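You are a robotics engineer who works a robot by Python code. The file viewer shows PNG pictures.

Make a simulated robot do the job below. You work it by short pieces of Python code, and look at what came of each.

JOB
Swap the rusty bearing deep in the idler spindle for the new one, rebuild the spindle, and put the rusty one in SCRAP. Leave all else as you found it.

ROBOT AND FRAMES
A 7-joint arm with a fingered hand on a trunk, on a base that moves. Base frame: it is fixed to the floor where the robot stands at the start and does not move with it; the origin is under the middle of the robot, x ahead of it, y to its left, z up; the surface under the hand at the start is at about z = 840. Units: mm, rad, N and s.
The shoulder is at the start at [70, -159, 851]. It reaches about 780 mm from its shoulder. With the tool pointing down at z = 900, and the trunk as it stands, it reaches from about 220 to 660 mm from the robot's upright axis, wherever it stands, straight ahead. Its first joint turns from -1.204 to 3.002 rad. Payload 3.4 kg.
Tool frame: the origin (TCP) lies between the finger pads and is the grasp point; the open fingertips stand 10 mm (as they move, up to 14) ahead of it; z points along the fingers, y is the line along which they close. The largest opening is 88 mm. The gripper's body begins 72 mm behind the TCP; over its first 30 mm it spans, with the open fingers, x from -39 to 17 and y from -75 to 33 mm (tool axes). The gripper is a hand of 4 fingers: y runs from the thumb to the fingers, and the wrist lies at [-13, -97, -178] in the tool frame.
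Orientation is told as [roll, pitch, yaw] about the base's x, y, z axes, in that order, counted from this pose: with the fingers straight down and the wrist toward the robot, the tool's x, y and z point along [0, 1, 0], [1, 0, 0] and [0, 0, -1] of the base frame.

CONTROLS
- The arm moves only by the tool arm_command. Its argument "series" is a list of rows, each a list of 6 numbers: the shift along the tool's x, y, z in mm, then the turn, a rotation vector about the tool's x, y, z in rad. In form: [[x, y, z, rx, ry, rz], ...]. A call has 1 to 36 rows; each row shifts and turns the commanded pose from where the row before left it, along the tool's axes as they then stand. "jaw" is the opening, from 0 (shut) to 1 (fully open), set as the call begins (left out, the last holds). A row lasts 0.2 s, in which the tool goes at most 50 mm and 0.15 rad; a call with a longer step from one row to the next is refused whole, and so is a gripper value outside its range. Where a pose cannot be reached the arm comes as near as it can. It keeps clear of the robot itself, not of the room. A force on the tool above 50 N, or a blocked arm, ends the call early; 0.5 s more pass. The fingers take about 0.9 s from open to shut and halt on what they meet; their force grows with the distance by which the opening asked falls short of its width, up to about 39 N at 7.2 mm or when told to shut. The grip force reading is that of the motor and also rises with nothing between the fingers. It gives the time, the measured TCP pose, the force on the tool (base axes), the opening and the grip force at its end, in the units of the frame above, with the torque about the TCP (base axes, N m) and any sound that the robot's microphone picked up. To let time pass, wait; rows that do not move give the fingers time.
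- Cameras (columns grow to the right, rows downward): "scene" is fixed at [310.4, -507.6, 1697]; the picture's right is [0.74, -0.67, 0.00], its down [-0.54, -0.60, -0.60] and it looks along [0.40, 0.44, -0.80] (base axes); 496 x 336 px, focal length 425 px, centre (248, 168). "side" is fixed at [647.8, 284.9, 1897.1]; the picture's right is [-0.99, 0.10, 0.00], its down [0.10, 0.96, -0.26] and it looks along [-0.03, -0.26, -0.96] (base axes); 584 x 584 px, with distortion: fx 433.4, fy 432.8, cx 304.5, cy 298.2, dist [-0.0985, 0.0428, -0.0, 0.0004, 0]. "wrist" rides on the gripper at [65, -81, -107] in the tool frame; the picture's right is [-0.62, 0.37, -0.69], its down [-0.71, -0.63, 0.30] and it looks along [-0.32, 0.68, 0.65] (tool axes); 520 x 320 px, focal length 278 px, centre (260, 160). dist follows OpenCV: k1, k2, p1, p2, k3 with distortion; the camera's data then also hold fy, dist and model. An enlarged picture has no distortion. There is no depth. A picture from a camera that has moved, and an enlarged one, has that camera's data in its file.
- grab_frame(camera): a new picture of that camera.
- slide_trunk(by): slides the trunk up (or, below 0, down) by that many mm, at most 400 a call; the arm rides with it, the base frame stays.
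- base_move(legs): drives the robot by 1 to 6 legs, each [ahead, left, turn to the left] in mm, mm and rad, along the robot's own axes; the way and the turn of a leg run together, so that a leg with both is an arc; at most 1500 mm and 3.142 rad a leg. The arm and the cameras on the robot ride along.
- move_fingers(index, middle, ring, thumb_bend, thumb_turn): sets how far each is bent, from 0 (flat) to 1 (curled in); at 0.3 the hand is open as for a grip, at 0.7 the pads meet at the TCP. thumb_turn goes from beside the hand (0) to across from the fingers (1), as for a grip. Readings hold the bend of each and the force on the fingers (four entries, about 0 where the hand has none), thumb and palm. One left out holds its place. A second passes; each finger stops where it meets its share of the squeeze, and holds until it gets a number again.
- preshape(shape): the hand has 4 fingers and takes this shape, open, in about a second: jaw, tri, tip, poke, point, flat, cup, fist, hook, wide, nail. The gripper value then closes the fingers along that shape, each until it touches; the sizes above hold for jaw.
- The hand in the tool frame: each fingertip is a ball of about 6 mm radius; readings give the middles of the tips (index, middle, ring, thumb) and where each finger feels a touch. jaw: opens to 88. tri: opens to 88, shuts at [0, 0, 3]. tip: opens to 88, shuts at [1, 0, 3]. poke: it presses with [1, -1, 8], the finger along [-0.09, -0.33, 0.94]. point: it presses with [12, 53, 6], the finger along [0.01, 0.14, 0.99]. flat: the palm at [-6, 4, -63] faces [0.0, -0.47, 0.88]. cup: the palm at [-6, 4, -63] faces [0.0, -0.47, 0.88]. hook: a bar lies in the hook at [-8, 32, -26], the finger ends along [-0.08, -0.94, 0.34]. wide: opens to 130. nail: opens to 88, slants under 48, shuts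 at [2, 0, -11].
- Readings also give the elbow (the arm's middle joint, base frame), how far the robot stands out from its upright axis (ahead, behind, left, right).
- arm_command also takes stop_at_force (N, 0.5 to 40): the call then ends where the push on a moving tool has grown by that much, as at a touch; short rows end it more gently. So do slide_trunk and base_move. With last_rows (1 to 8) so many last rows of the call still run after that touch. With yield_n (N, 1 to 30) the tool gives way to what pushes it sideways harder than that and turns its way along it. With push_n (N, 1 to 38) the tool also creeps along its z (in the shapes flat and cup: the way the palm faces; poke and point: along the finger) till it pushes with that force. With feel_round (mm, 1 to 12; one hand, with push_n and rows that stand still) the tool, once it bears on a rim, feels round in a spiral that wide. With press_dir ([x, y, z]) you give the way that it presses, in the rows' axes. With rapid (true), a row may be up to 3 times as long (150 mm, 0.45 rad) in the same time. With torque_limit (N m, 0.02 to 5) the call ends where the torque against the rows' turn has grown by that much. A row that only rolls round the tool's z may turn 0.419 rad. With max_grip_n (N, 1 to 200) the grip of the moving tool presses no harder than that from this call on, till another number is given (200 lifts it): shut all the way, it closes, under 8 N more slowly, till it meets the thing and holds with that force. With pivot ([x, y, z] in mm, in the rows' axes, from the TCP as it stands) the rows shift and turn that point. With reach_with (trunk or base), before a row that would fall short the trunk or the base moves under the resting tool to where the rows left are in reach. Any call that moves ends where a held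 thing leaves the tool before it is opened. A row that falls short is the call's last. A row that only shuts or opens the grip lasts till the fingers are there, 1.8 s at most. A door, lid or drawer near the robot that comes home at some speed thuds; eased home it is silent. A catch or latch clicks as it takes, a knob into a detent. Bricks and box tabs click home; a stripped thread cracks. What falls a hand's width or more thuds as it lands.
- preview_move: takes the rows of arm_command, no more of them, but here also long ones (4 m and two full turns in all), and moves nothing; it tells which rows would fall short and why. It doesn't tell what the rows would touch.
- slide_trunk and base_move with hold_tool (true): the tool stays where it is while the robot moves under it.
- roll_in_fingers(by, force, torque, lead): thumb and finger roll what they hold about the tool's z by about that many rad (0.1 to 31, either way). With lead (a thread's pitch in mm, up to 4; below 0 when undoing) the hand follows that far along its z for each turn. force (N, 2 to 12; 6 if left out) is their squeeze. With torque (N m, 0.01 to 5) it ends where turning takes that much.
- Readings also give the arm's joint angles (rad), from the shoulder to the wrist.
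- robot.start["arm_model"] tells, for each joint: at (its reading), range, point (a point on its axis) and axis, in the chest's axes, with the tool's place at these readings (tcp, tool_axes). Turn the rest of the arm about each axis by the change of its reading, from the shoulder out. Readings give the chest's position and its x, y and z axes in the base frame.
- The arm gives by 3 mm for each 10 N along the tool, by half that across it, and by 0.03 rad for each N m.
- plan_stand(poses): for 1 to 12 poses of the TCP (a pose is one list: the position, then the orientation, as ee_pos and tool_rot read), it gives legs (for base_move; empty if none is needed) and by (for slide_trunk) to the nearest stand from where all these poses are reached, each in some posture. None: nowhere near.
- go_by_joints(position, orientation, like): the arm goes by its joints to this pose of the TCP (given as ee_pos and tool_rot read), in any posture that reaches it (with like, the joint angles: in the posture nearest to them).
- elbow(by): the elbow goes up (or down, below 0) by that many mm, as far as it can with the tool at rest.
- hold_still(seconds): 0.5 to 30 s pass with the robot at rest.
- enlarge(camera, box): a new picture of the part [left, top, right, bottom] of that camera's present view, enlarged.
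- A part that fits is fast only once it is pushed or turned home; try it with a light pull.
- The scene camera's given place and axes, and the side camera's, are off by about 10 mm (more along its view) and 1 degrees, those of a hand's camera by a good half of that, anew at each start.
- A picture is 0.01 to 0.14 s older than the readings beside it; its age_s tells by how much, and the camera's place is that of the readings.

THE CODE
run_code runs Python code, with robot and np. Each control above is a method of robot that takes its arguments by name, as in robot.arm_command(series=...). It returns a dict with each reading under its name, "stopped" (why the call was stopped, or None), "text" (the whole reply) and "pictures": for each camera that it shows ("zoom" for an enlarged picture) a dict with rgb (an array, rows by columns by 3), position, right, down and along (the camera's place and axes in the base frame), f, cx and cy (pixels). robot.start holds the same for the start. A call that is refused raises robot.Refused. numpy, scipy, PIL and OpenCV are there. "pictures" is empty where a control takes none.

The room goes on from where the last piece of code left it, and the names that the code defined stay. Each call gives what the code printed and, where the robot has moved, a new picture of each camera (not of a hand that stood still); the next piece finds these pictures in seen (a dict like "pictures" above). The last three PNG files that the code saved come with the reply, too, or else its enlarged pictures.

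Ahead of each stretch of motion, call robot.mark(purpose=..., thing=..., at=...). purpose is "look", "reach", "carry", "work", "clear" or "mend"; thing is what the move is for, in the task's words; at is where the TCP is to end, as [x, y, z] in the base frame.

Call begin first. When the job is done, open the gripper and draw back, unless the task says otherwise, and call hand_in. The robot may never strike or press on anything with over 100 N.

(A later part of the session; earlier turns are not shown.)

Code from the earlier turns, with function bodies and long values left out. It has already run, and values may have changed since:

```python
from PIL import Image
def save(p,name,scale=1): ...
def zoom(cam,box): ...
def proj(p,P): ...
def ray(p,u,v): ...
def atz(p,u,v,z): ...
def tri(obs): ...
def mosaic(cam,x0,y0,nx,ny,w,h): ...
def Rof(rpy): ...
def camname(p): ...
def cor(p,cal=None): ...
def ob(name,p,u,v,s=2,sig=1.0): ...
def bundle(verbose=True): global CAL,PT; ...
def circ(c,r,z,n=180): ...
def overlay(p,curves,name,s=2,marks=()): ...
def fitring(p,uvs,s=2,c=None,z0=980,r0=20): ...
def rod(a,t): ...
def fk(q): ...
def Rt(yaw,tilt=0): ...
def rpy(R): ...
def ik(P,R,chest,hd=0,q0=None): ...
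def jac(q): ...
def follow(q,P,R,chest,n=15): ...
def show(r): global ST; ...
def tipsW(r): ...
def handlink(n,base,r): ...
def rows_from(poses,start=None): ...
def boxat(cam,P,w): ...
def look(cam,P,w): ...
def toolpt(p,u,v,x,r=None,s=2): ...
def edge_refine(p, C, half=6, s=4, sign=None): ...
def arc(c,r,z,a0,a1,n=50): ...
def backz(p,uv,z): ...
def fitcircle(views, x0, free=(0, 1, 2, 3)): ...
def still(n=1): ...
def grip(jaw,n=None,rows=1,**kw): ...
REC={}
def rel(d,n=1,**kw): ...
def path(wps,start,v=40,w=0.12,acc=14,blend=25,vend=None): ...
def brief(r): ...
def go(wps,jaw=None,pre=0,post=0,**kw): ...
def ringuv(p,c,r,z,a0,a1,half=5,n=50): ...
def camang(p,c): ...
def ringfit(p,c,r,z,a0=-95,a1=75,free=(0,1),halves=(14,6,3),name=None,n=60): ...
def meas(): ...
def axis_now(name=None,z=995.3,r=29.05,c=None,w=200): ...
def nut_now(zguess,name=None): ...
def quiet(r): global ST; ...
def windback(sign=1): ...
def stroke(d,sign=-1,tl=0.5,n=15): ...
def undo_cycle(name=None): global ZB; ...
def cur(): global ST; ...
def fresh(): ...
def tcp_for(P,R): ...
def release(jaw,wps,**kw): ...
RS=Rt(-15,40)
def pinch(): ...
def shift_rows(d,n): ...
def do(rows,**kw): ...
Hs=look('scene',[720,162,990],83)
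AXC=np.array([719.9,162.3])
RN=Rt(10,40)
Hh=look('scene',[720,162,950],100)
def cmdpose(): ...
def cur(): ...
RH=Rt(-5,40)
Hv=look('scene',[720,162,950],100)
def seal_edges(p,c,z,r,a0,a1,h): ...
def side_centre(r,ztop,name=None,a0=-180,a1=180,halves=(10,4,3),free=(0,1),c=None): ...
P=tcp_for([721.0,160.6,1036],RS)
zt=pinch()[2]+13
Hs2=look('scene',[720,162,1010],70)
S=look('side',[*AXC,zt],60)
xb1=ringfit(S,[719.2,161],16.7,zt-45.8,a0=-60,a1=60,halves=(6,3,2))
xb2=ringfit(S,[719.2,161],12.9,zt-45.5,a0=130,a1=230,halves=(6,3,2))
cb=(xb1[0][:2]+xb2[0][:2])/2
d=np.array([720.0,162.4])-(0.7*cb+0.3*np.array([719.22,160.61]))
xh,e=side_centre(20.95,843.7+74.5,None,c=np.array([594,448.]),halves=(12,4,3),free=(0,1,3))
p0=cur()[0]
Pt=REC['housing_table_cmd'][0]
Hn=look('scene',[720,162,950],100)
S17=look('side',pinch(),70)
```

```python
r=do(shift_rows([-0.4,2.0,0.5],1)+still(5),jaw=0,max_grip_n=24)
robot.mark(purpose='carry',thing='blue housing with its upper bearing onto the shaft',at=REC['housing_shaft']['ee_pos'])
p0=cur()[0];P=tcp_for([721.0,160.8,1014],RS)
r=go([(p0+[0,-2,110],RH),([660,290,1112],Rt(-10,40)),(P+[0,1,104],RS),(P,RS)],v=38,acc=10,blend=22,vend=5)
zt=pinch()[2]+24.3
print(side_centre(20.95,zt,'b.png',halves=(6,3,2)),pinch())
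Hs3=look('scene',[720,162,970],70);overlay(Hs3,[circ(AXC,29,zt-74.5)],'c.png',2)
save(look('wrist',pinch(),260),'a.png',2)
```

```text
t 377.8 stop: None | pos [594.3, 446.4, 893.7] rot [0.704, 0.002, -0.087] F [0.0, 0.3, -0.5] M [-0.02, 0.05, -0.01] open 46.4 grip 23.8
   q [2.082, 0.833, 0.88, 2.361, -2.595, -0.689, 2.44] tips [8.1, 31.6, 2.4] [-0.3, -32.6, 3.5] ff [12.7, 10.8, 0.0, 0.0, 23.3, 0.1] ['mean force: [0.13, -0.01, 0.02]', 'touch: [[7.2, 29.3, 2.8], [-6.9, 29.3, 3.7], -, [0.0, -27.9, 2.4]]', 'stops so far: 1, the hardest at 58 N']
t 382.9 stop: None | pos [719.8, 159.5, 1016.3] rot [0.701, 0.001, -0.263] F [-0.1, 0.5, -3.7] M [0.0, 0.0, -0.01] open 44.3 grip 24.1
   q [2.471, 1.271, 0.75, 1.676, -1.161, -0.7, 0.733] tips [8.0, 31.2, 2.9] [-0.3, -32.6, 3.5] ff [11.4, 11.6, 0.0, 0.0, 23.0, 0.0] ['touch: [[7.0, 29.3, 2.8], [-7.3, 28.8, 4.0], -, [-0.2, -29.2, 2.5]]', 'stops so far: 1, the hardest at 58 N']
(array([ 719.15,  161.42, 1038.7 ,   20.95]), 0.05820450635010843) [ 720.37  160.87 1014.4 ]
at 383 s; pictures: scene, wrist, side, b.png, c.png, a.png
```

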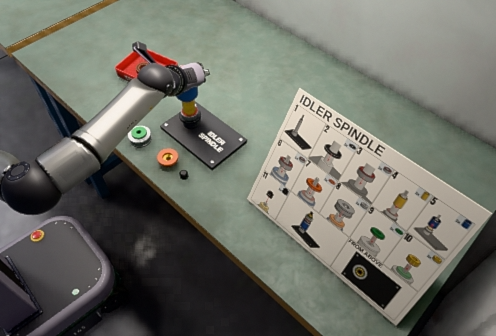

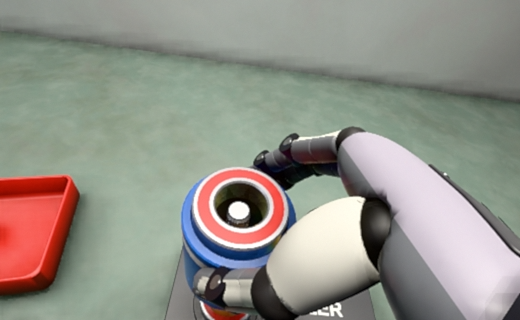

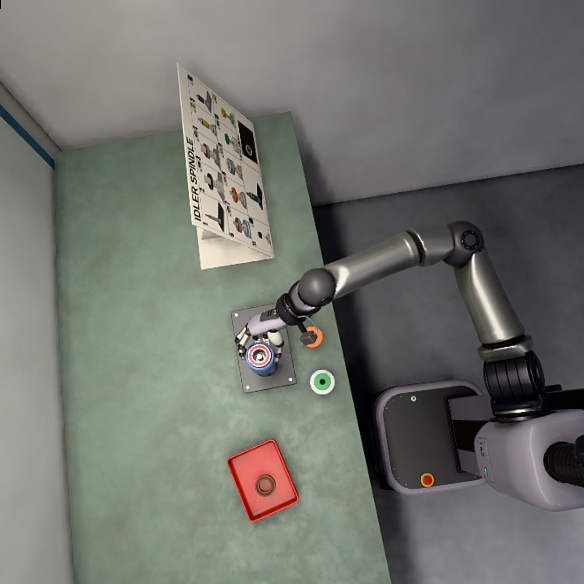

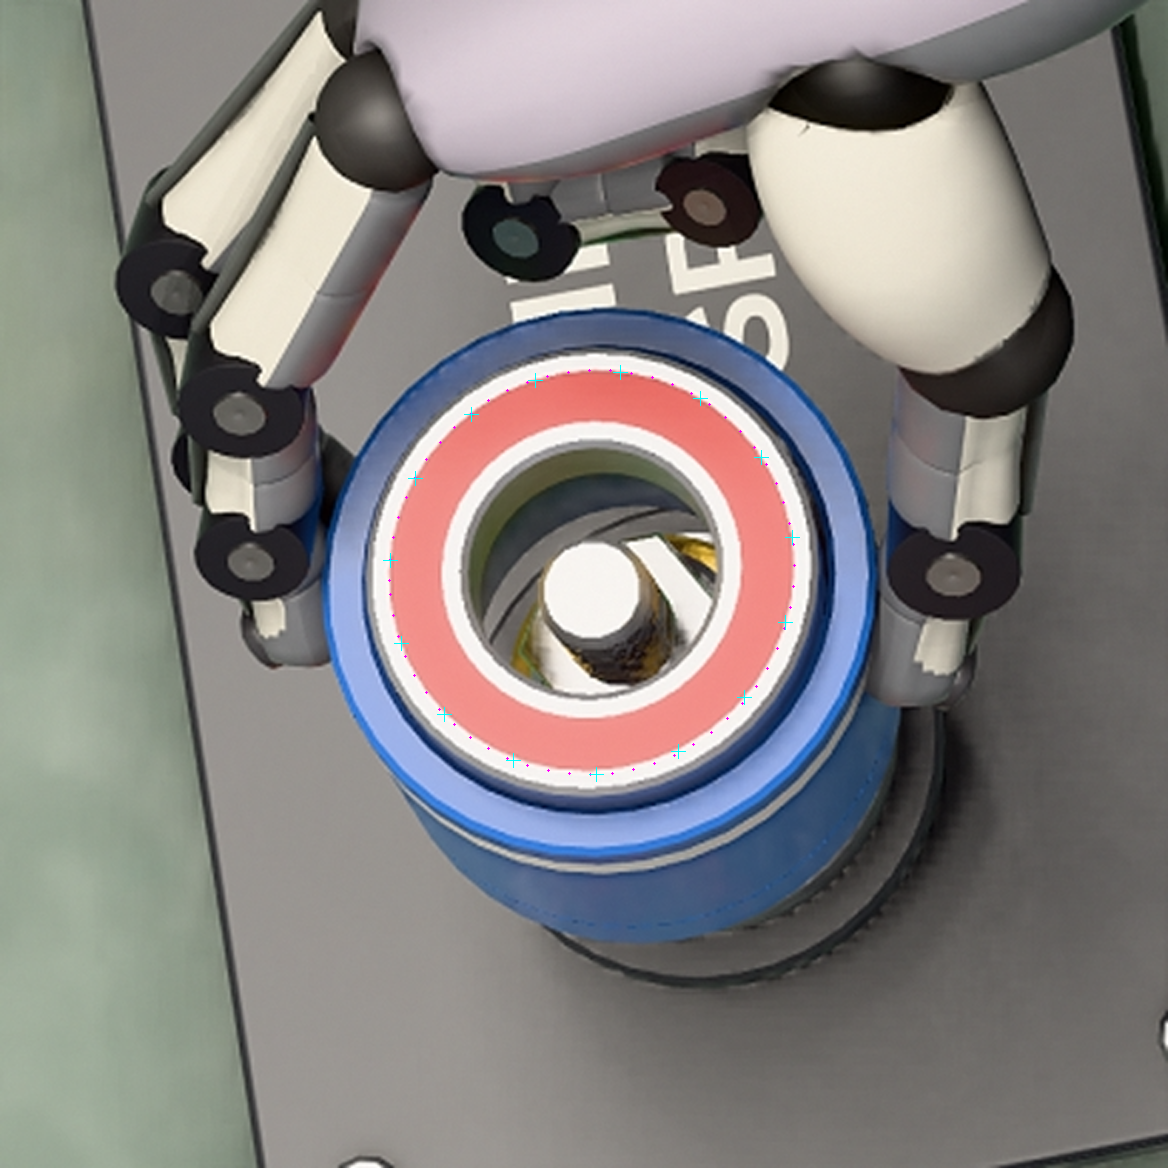

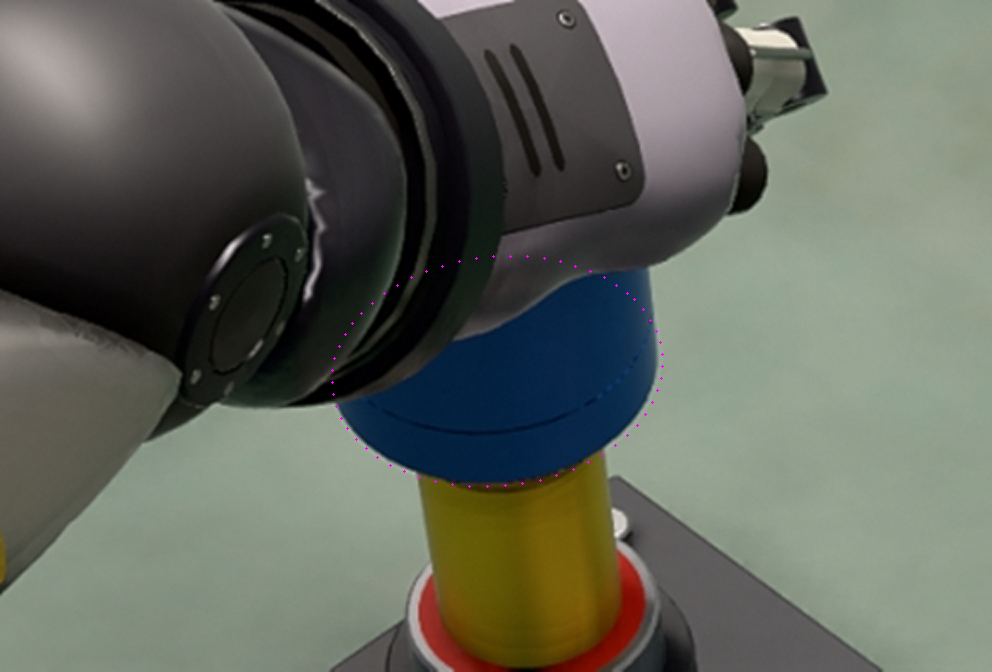

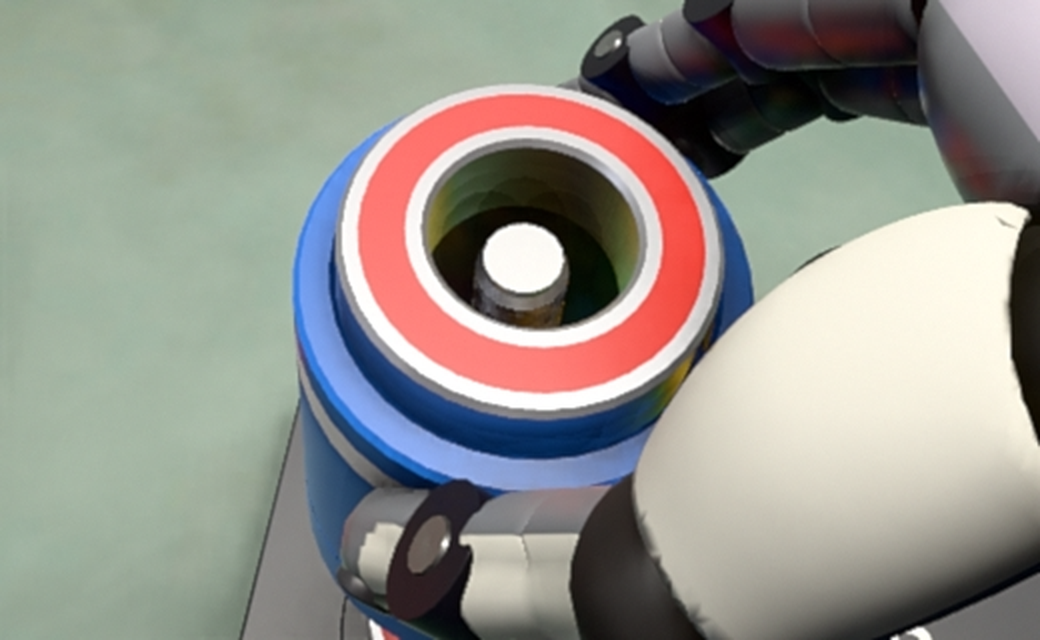

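```python
S=look('side',[*AXC,zt],60)
xb1=ringfit(S,[719.4,162],29,zt-73.8,a0=-50,a1=10,halves=(4,3,2));print(xb1)
d=np.array([0.7,0.7])
r=do(shift_rows([d[0],d[1],-3],1)+shift_rows([0,-0.5,-60],14)+shift_rows([0,0,-16],8),stop_at_force=8)
print(pinch());save(look('wrist',pinch()+[0,0,10],260),'a.png',2);save(look('side',pinch(),60),'b.png',1.5);save(look('scene',[720,162,920],83),'c.png',2)
```

```text
(array([720.31, 162.01, 964.9 ,  29.  ]), 0.17273815239912516)
t 388.2 stop: stopped in row 23: the force on the tool changed by as much as was asked; the commanded pose now lies on the row's line, as far along as the tool got | pos [721.0, 160.4, 944.3] rot [0.704, -0.006, -0.261] F [-0.1, -0.6, 1.0] M [0.01, -0.07, -0.01] open 44.3 grip 24.0
   q [2.349, 1.286, 0.674, 1.71, -1.178, -0.503, 0.681] tips [8.0, 31.2, 2.9] [1.8, -31.6, 3.6] ff [11.8, 11.6, 0.0, 0.0, 23.0, 0.1] ['touch: [[8.6, 29.1, 3.0], [-6.9, 29.8, 3.1], -, [1.7, -28.6, 2.8]]', 'stops so far: 1, the hardest at 58 N']
[721.59 161.77 942.41]
at 388 s; pictures: scene, wrist, side, a.png, b.png, c.png
```

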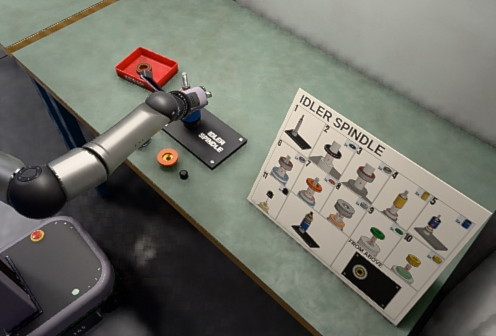

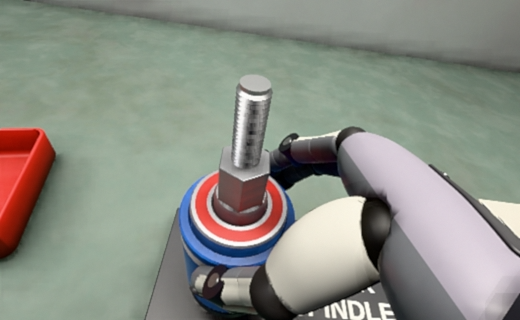

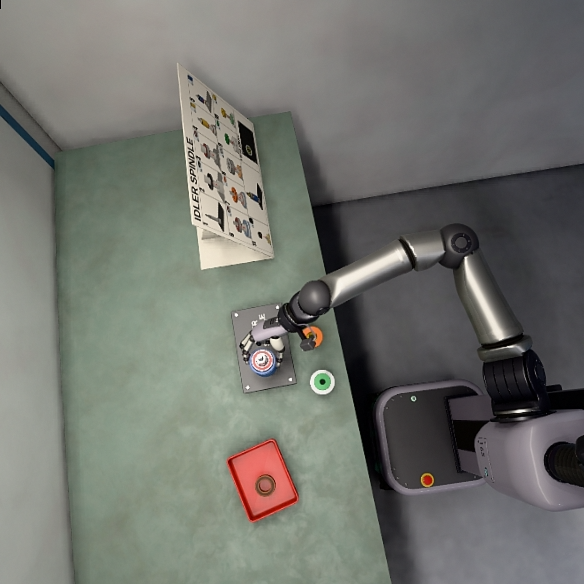

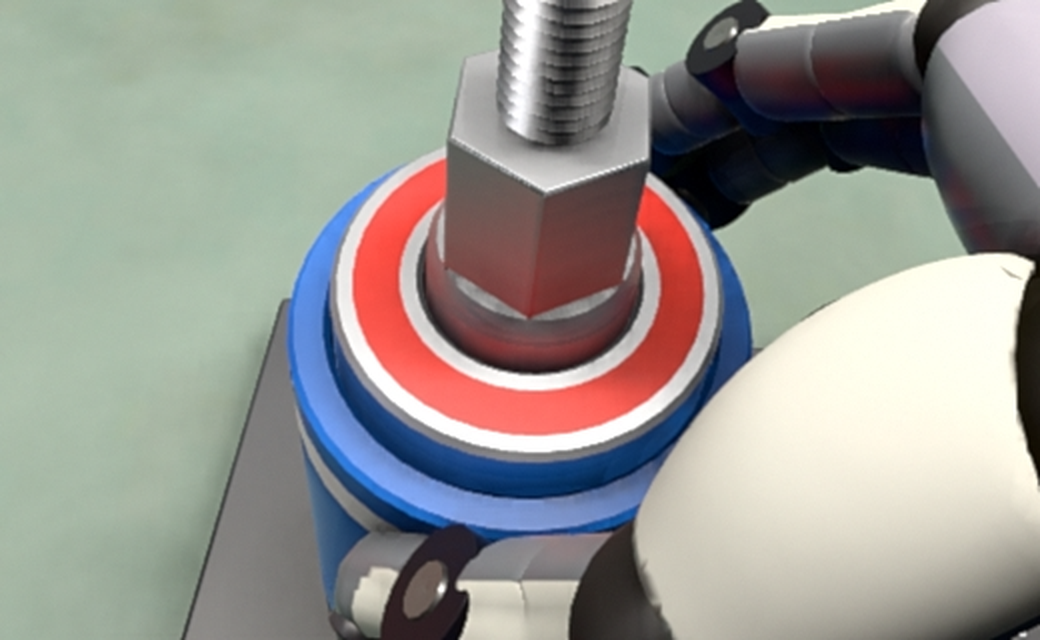

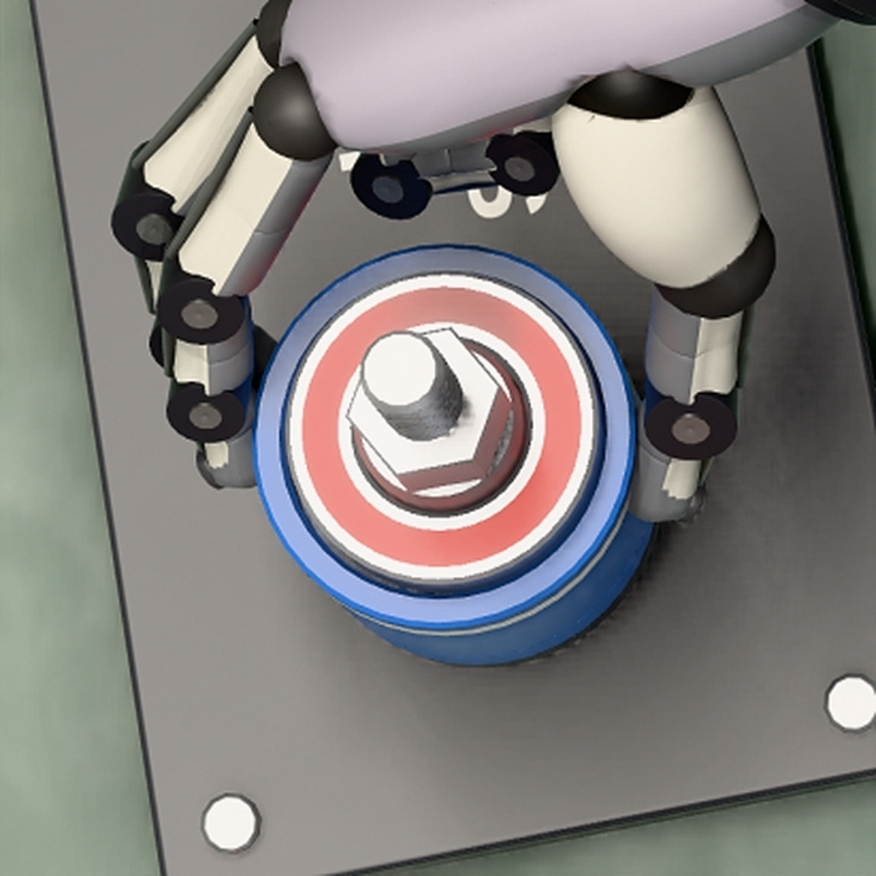

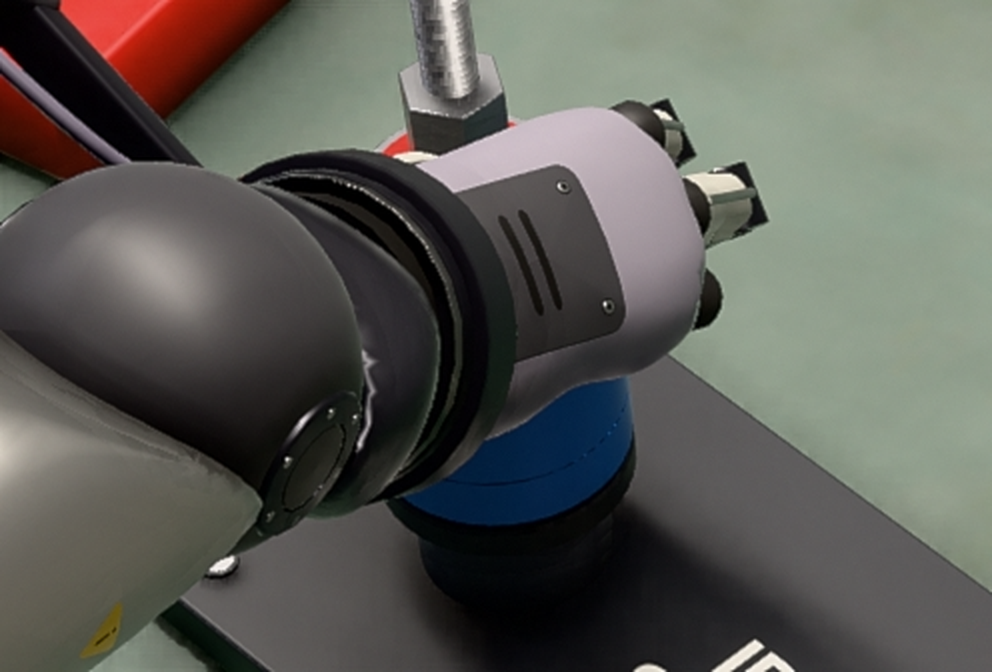

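```python
robot.mark(purpose='reach',thing='orange washer',at=REC['orange_table']['ee_pos'])
p0=cur()[0];Pt=REC['orange_table_cmd'][0];print(Pt,REC['orange_table']['ee_pos'])
r=go([([p0[0],p0[1]-2,1066],RS),([630,110,1035],Rt(0,40)),(Pt+[0,0,55],RN)],jaw=72/88,pre=4,v=45,blend=35,vend=8)
r=show(robot.preshape(shape='tip'));PINV=np.array([0.3,0,2.7])
Hn=look('scene',[720,162,950],100)
Image.fromarray(np.hstack([np.asarray(Hh['rgb'])[:,170:350],np.asarray(Hn['rgb'])[:,170:350]]).astype(np.uint8)).resize((1080,1008),Image.BICUBIC).save('a.png')
r=go([(Pt+[0,0,0.5],RN)],jaw=64/88,v=22,acc=8,vend=4)
S18=look('side',pinch(),70);xo,e=ringfit(S18,[602.2,106],13.5,866,a0=-180,a1=180,halves=(8,3,2),free=(0,1,3));print(xo,e)
overlay(S18,[circ(xo[:2],26,862)],'b.png',1.5,marks=list(tipsW(ST)));print(pinch())
W18=look('wrist',pinch(),200);print(ringfit(W18,pinch()[:2],26,pinch()[2]+3,a0=-200,a1=-40,free=(0,1,2),name='c.png'))
```

```text
[604.43 101.68 859.94] [604.0, 103.0, 860.6]
t 394.1 stop: None | pos [605.7, 101.4, 914.9] rot [0.696, -0.004, 0.17] F [0.5, 0.6, 0.4] M [0.0, -0.04, -0.02] open 71.9 grip 0.0
   q [2.553, 1.688, 0.62, 1.662, -0.909, -1.049, -0.103] tips [6.6, 42.0, 4.1] [0.5, -42.3, 1.8] ff [0.1, 0.0, 0.1, 0.0, 0.1, 0.0] ['stops so far: 1, the hardest at 58 N']
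t 395.0 stop: None | pos [605.8, 101.2, 915.0] rot [0.696, -0.004, 0.17] F [0.2, -0.1, -0.9] M [0.01, -0.01, 0.0] open 82.2 grip 0.0
t 396.5 stop: None | pos [604.1, 102.0, 860.0] rot [0.698, -0.004, 0.169] F [-0.5, -0.8, 0.2] M [-0.02, 0.0, -0.02] open 64.8 grip 0.0
   q [2.505, 1.66, 0.473, 1.63, -0.799, -0.915, -0.278] tips [0.3, 37.9, 4.8] [-0.5, -39.0, 1.6] ff [0.0, 0.0, 0.1, 0.0, 0.0, 0.0] ['stops so far: 1, the hardest at 58 N']
[602.24 107.04 866.    12.72] 0.10294129678294084
[603.78 103.94 858.12]
(array([601.69, 103.38, 862.54,  26.  ]), 0.03742873924409196)
at 396 s; pictures: scene, wrist, side, a.png, b.png, c.png
```

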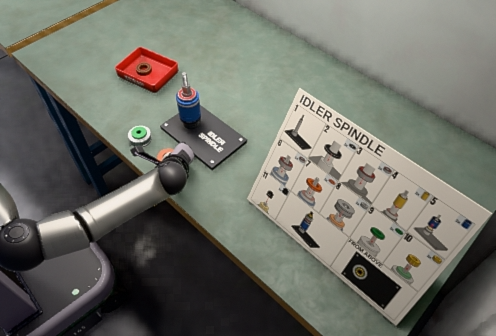

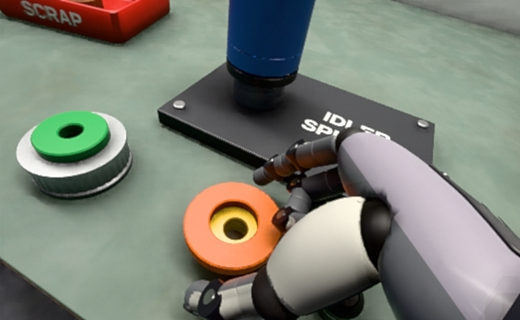

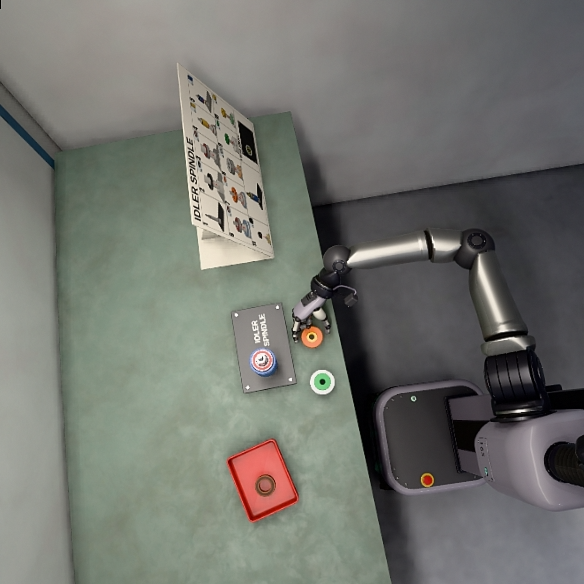

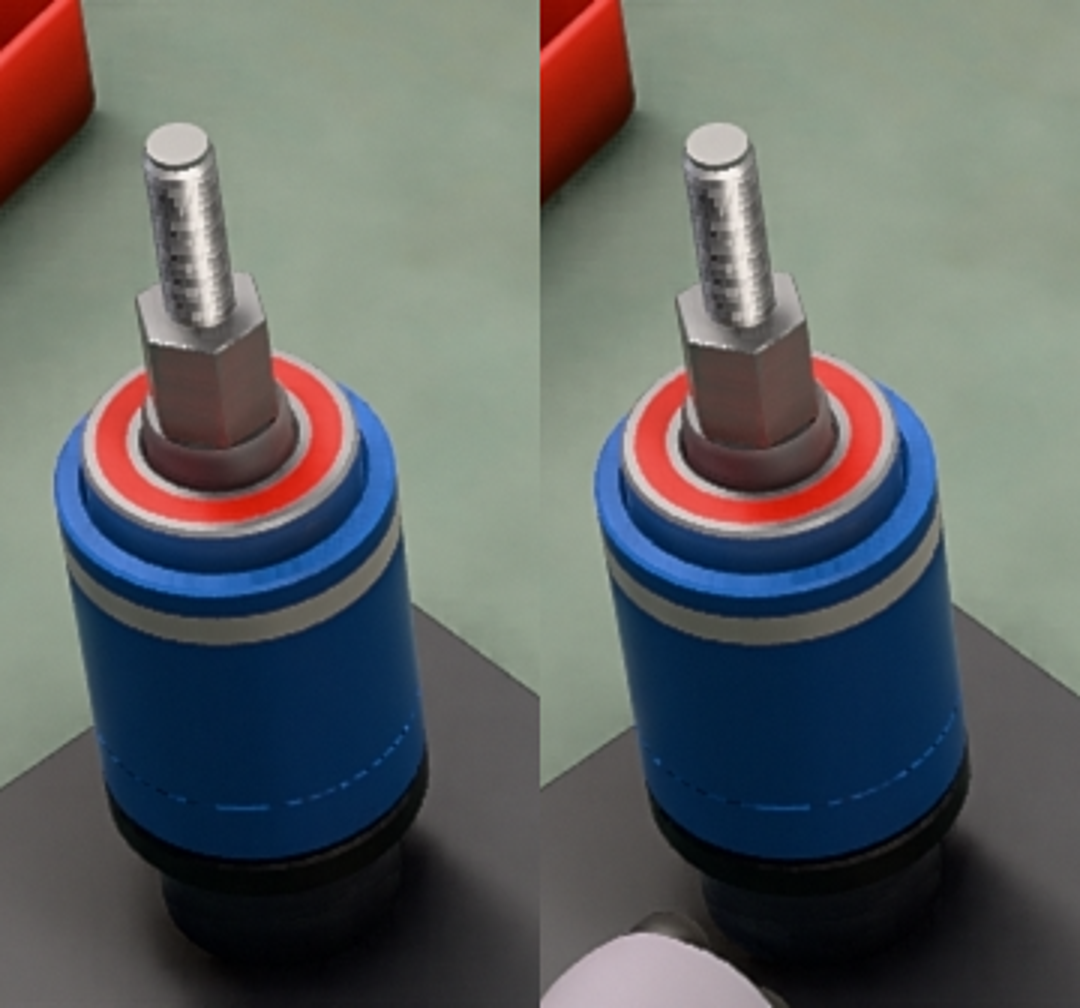

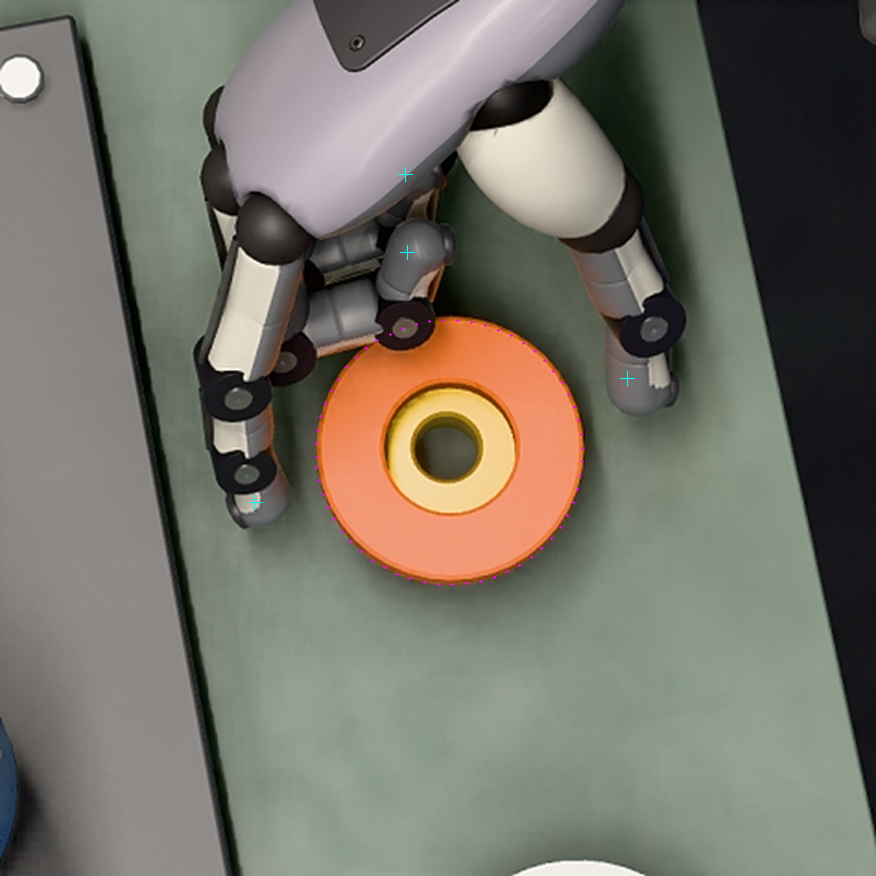

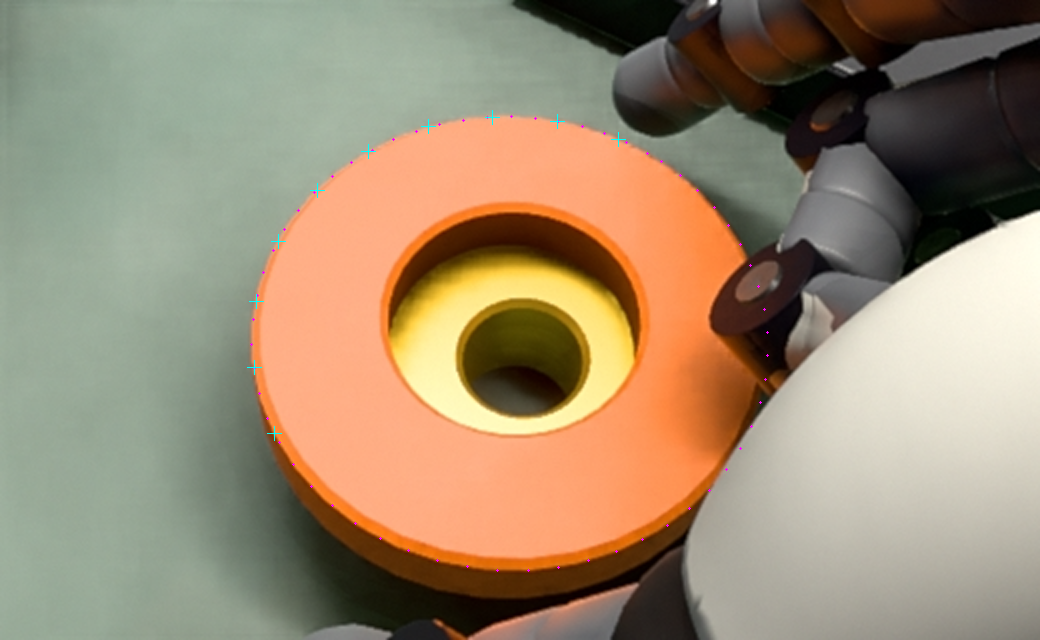

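```python
r=do(shift_rows([-0.3,1.0,0.8],1)+still(5),jaw=0,max_grip_n=15)
robot.mark(purpose='carry',thing='orange washer onto the shaft',at=REC['orange_shaft']['ee_pos'])
p0=cur()[0];P=tcp_for([721.0,161.0,1007],RS)
r=go([(p0+[0,0,80],RN),([635,118,1050],Rt(-3,40)),(P+[0,0,58],RS),(P,RS)],v=42,acc=12,blend=28,vend=5)
zt=pinch()[2]+4.5
print(side_centre(26,zt,'b.png',halves=(10,3,2)),pinch())
save(look('wrist',pinch(),200),'a.png',2)
```

```text
t 398.2 stop: None | pos [603.5, 102.1, 860.4] rot [0.697, -0.003, 0.169] F [0.3, 0.0, 0.1] M [0.04, -0.03, 0.02] open 44.9 grip 15.5
   q [2.505, 1.663, 0.48, 1.639, -0.81, -0.913, -0.267] tips [-1.0, 29.6, 3.7] [-0.3, -29.8, 3.1] ff [14.1, 0.1, 0.0, 0.0, 14.0, 0.0] ['mean force: [-0.06, 0.19, 0.19]', 'touch: [[-0.2, 26.7, 4.0], -, -, [-1.0, -26.5, 1.6]]', 'stops so far: 1, the hardest at 58 N']
t 401.2 stop: None | pos [720.3, 159.9, 1009.3] rot [0.7, 0.002, -0.261] F [0.1, 0.5, 0.5] M [0.03, 0.02, -0.01] open 43.8 grip 14.7
   q [2.473, 1.262, 0.721, 1.674, -1.145, -0.675, 0.717] tips [-0.2, 28.2, 4.2] [-2.2, -29.3, 2.3] ff [14.4, 0.0, 0.0, 0.1, 14.4, 0.1] ['touch: [[0.1, 26.6, 3.2], -, -, [-1.9, -26.1, 2.2]]', 'stops so far: 1, the hardest at 58 N']
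(array([ 719.84,  162.04, 1011.93,   26.  ]), 0.1256977734565794) [ 720.8   161.8  1007.43]
at 401 s; pictures: scene, wrist, side, b.png, a.png
```

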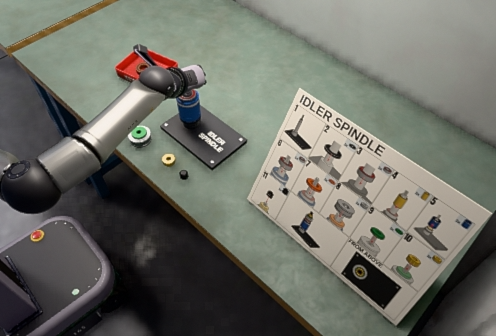

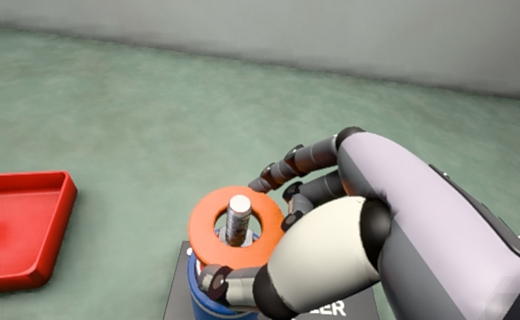

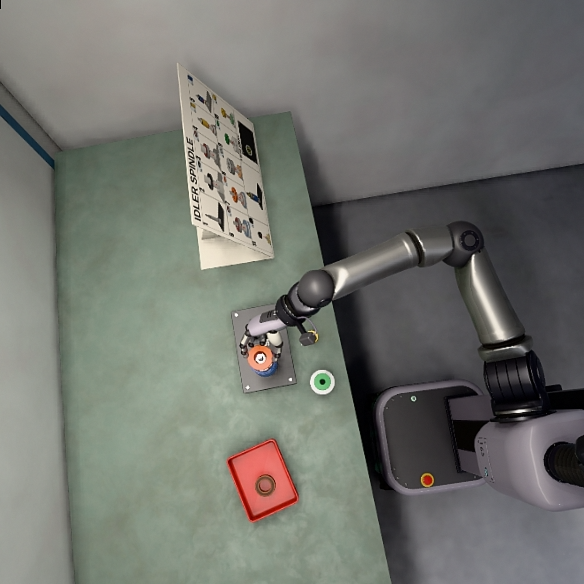

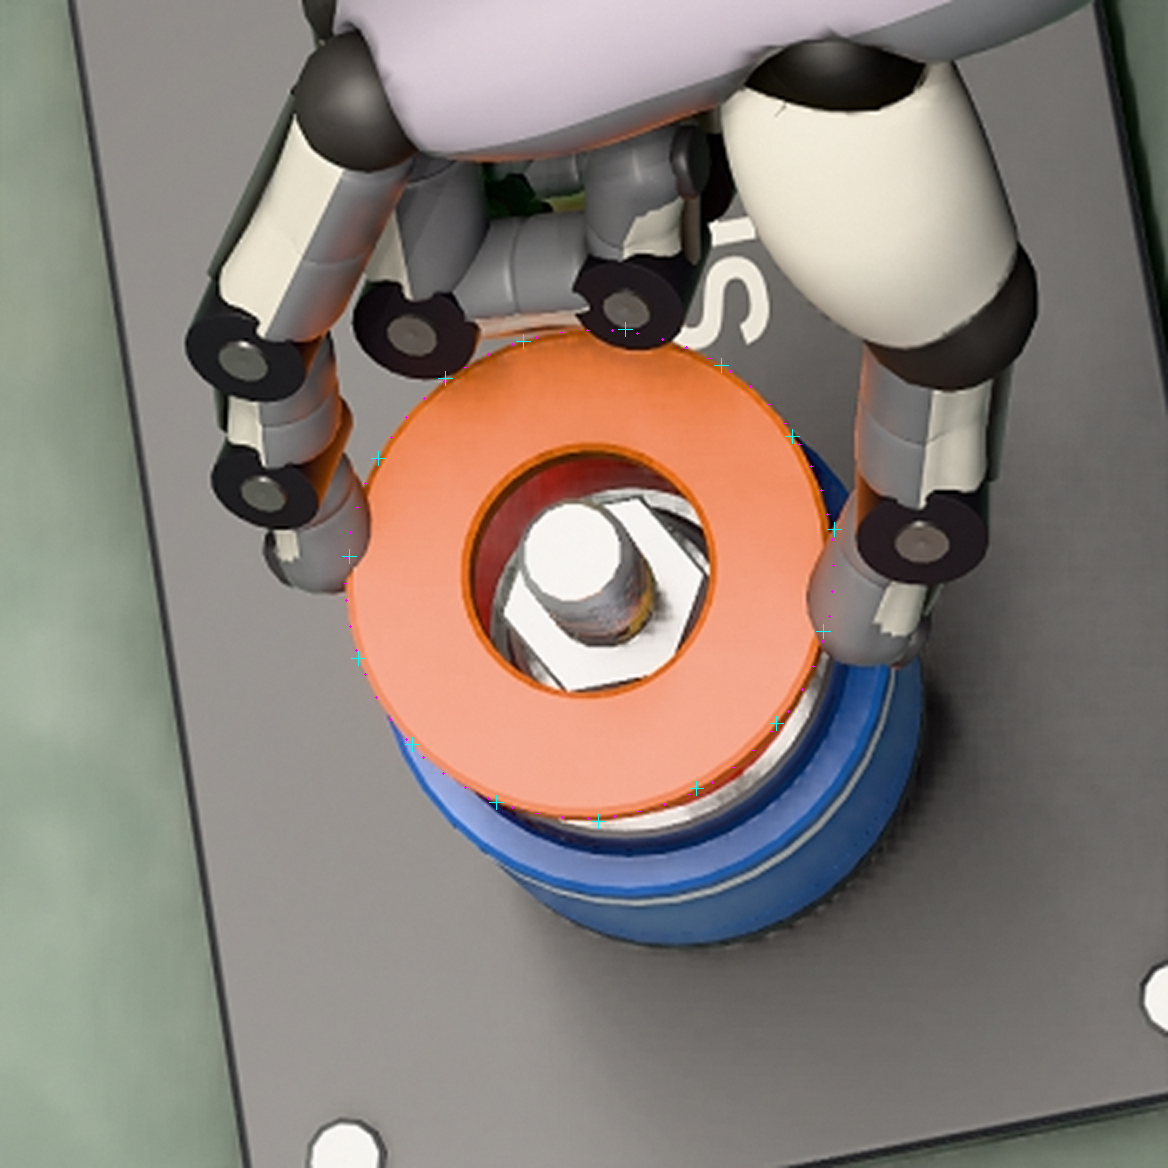

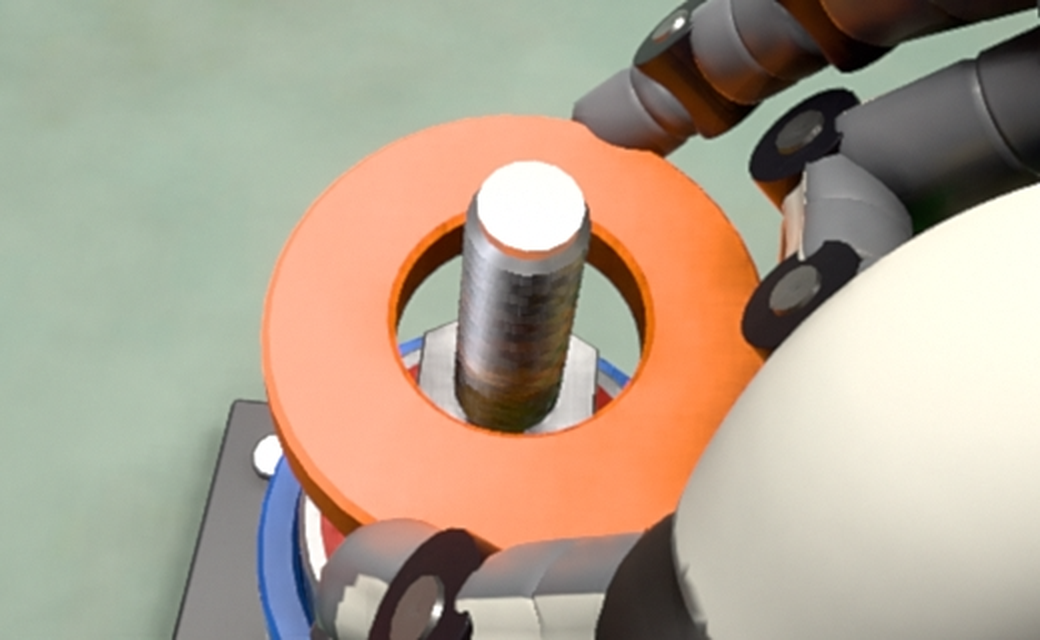

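```python
r=do(shift_rows([0.2,0,-32],7)+shift_rows([0,0,-14],7),stop_at_force=5)
print(pinch());save(look('wrist',pinch(),200),'a.png',2)
xp,e=side_centre(29.05,865.6,'b.png',c=np.array([590,215.]),halves=(14,4,3),free=(0,1,3));print(xp,e,side_centre(19.9,872.3,None,c=xp[:2],halves=(6,3,2),free=(0,1,3)))
```

```text
t 404.5 stop: stopped in row 14: the force on the tool changed by as much as was asked; the commanded pose now lies on the row's line, as far along as the tool got | pos [720.3, 158.8, 971.4] rot [0.7, 0.0, -0.261] F [0.9, -0.6, 1.6] M [-0.05, -0.02, 0.0] open 44.2 grip 15.1
   q [2.419, 1.279, 0.677, 1.7, -1.164, -0.578, 0.696] tips [-0.2, 28.2, 4.2] [0.2, -29.0, 2.9] ff [14.5, 0.0, 0.0, 0.0, 14.2, 0.0] ['touch: [[0.1, 25.8, 3.2], -, -, [0.0, -25.5, 2.6]]', 'stops so far: 1, the hardest at 58 N']
[720.81 160.7  969.53]
[590.83 217.3  865.6   28.91] 0.010550551524254104 (array([591.09, 217.08, 872.3 ,  20.02]), 0.07034906596710933)
at 404 s; pictures: scene, wrist, side, a.png, b.png
```

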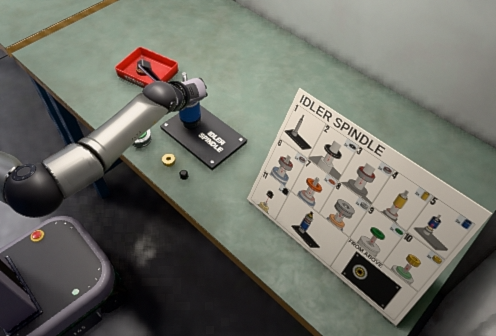

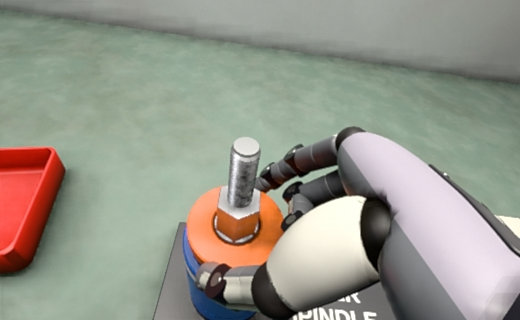

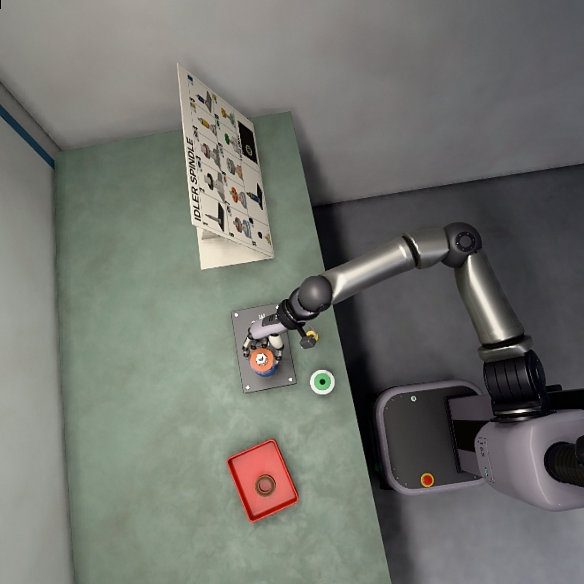

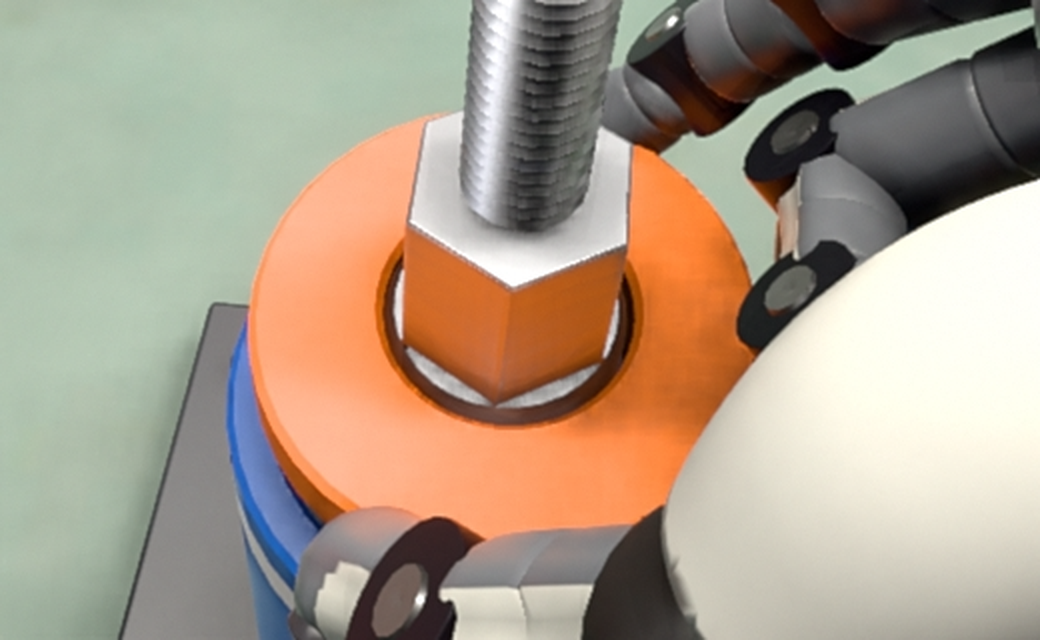

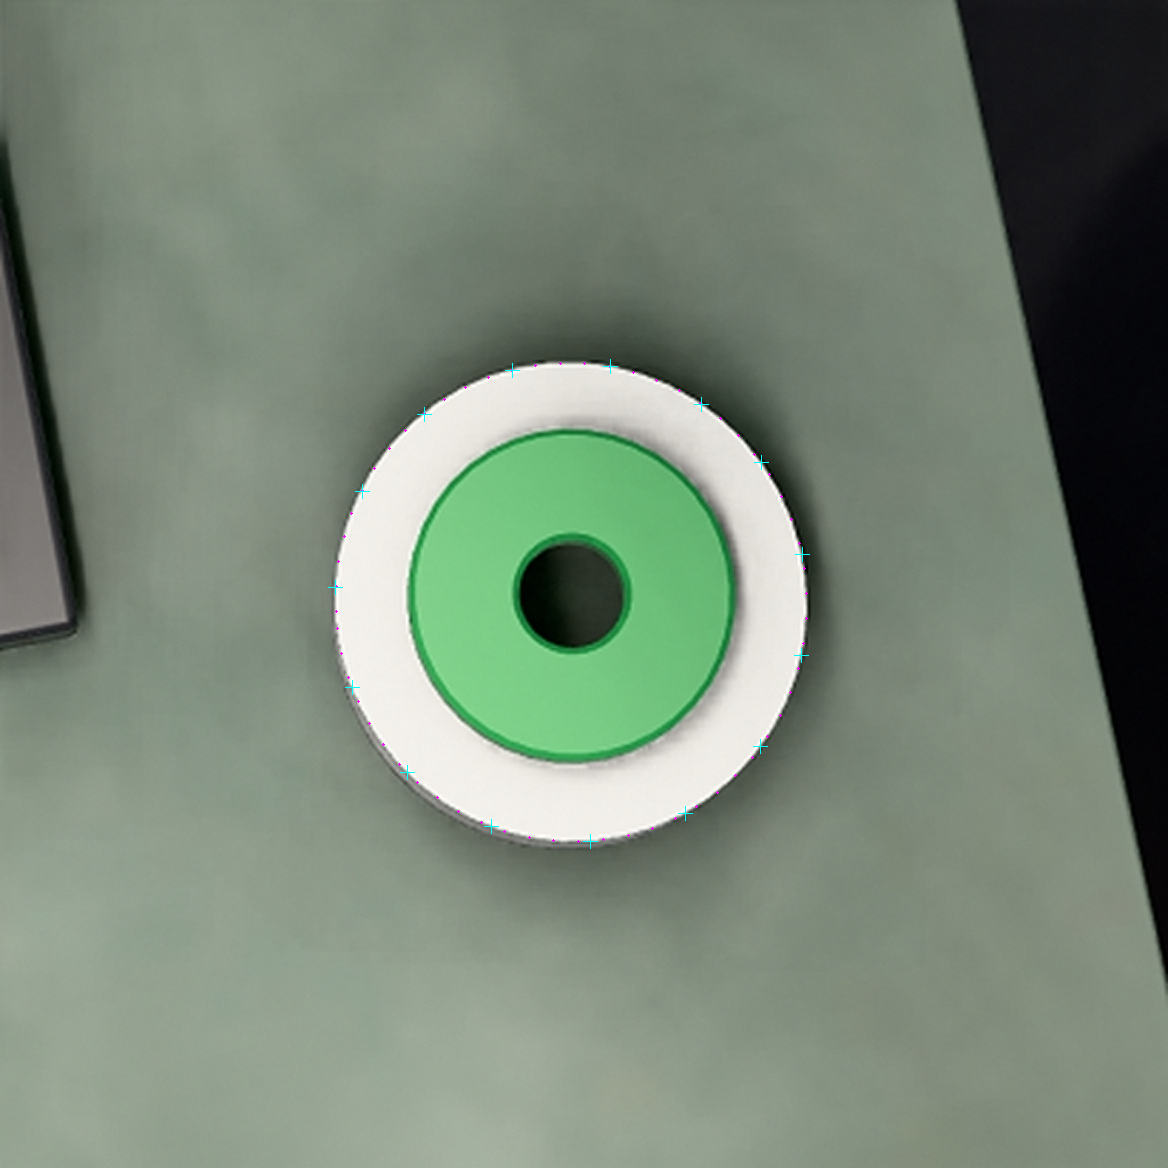

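```python
robot.mark(purpose='reach',thing='pulley with the green washer on it',at=REC['pulley_table']['ee_pos'])
p0=cur()[0];Pt,Rp=REC['pulley_table_cmd'];print(Pt,rpy(Rp),REC['pulley_table']['ee_pos'])
r=go([([p0[0],p0[1]-1,1062],RS),([615,200,1035],RS),(Pt+[0,0,85],RS),(Pt+[0,-0.5,10],RS)],jaw=70/88,pre=4,v=45,blend=35,vend=4)
Hn=look('scene',[720,162,990],83)
Image.fromarray(np.hstack([np.asarray(Hs['rgb'])[:,160:340],np.asarray(Hn['rgb'])[:,160:340]]).astype(np.uint8)).resize((1080,1008),Image.BICUBIC).save('a.png')
S19=look('side',pinch(),70);overlay(S19,[circ(xp[:2],29,pinch()[2]+2)],'b.png',1.5,marks=list(tipsW(ST)));print(pinch())
W19=look('wrist',pinch(),200);print(ringfit(W19,pinch()[:2],28.95,863.5,a0=-200,a1=-50,free=(0,1,2),name='c.png'))
```

```text
[591.12 212.06 857.36] [ 0.7  -0.   -0.26] [590.9, 211.2, 858.9]
t 409.1 stop: None | pos [590.8, 210.8, 866.2] rot [0.699, -0.005, -0.261] F [0.9, 0.9, -0.2] M [-0.02, 0.02, 0.0] open 71.9 grip 0.2
   q [2.44, 1.899, 0.559, 2.288, -1.962, -0.696, 1.059] tips [-0.2, 41.1, 4.0] [0.3, -42.0, 4.1] ff [0.0, 0.1, 0.0, 0.0, 0.0, 0.0] ['stops so far: 1, the hardest at 58 N']
[591.32 212.7  864.33]
(array([597.87, 218.76, 850.66,  28.95]), 0.24405108593082403)
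at 409 s; pictures: scene, wrist, side, a.png, b.png, c.png
```

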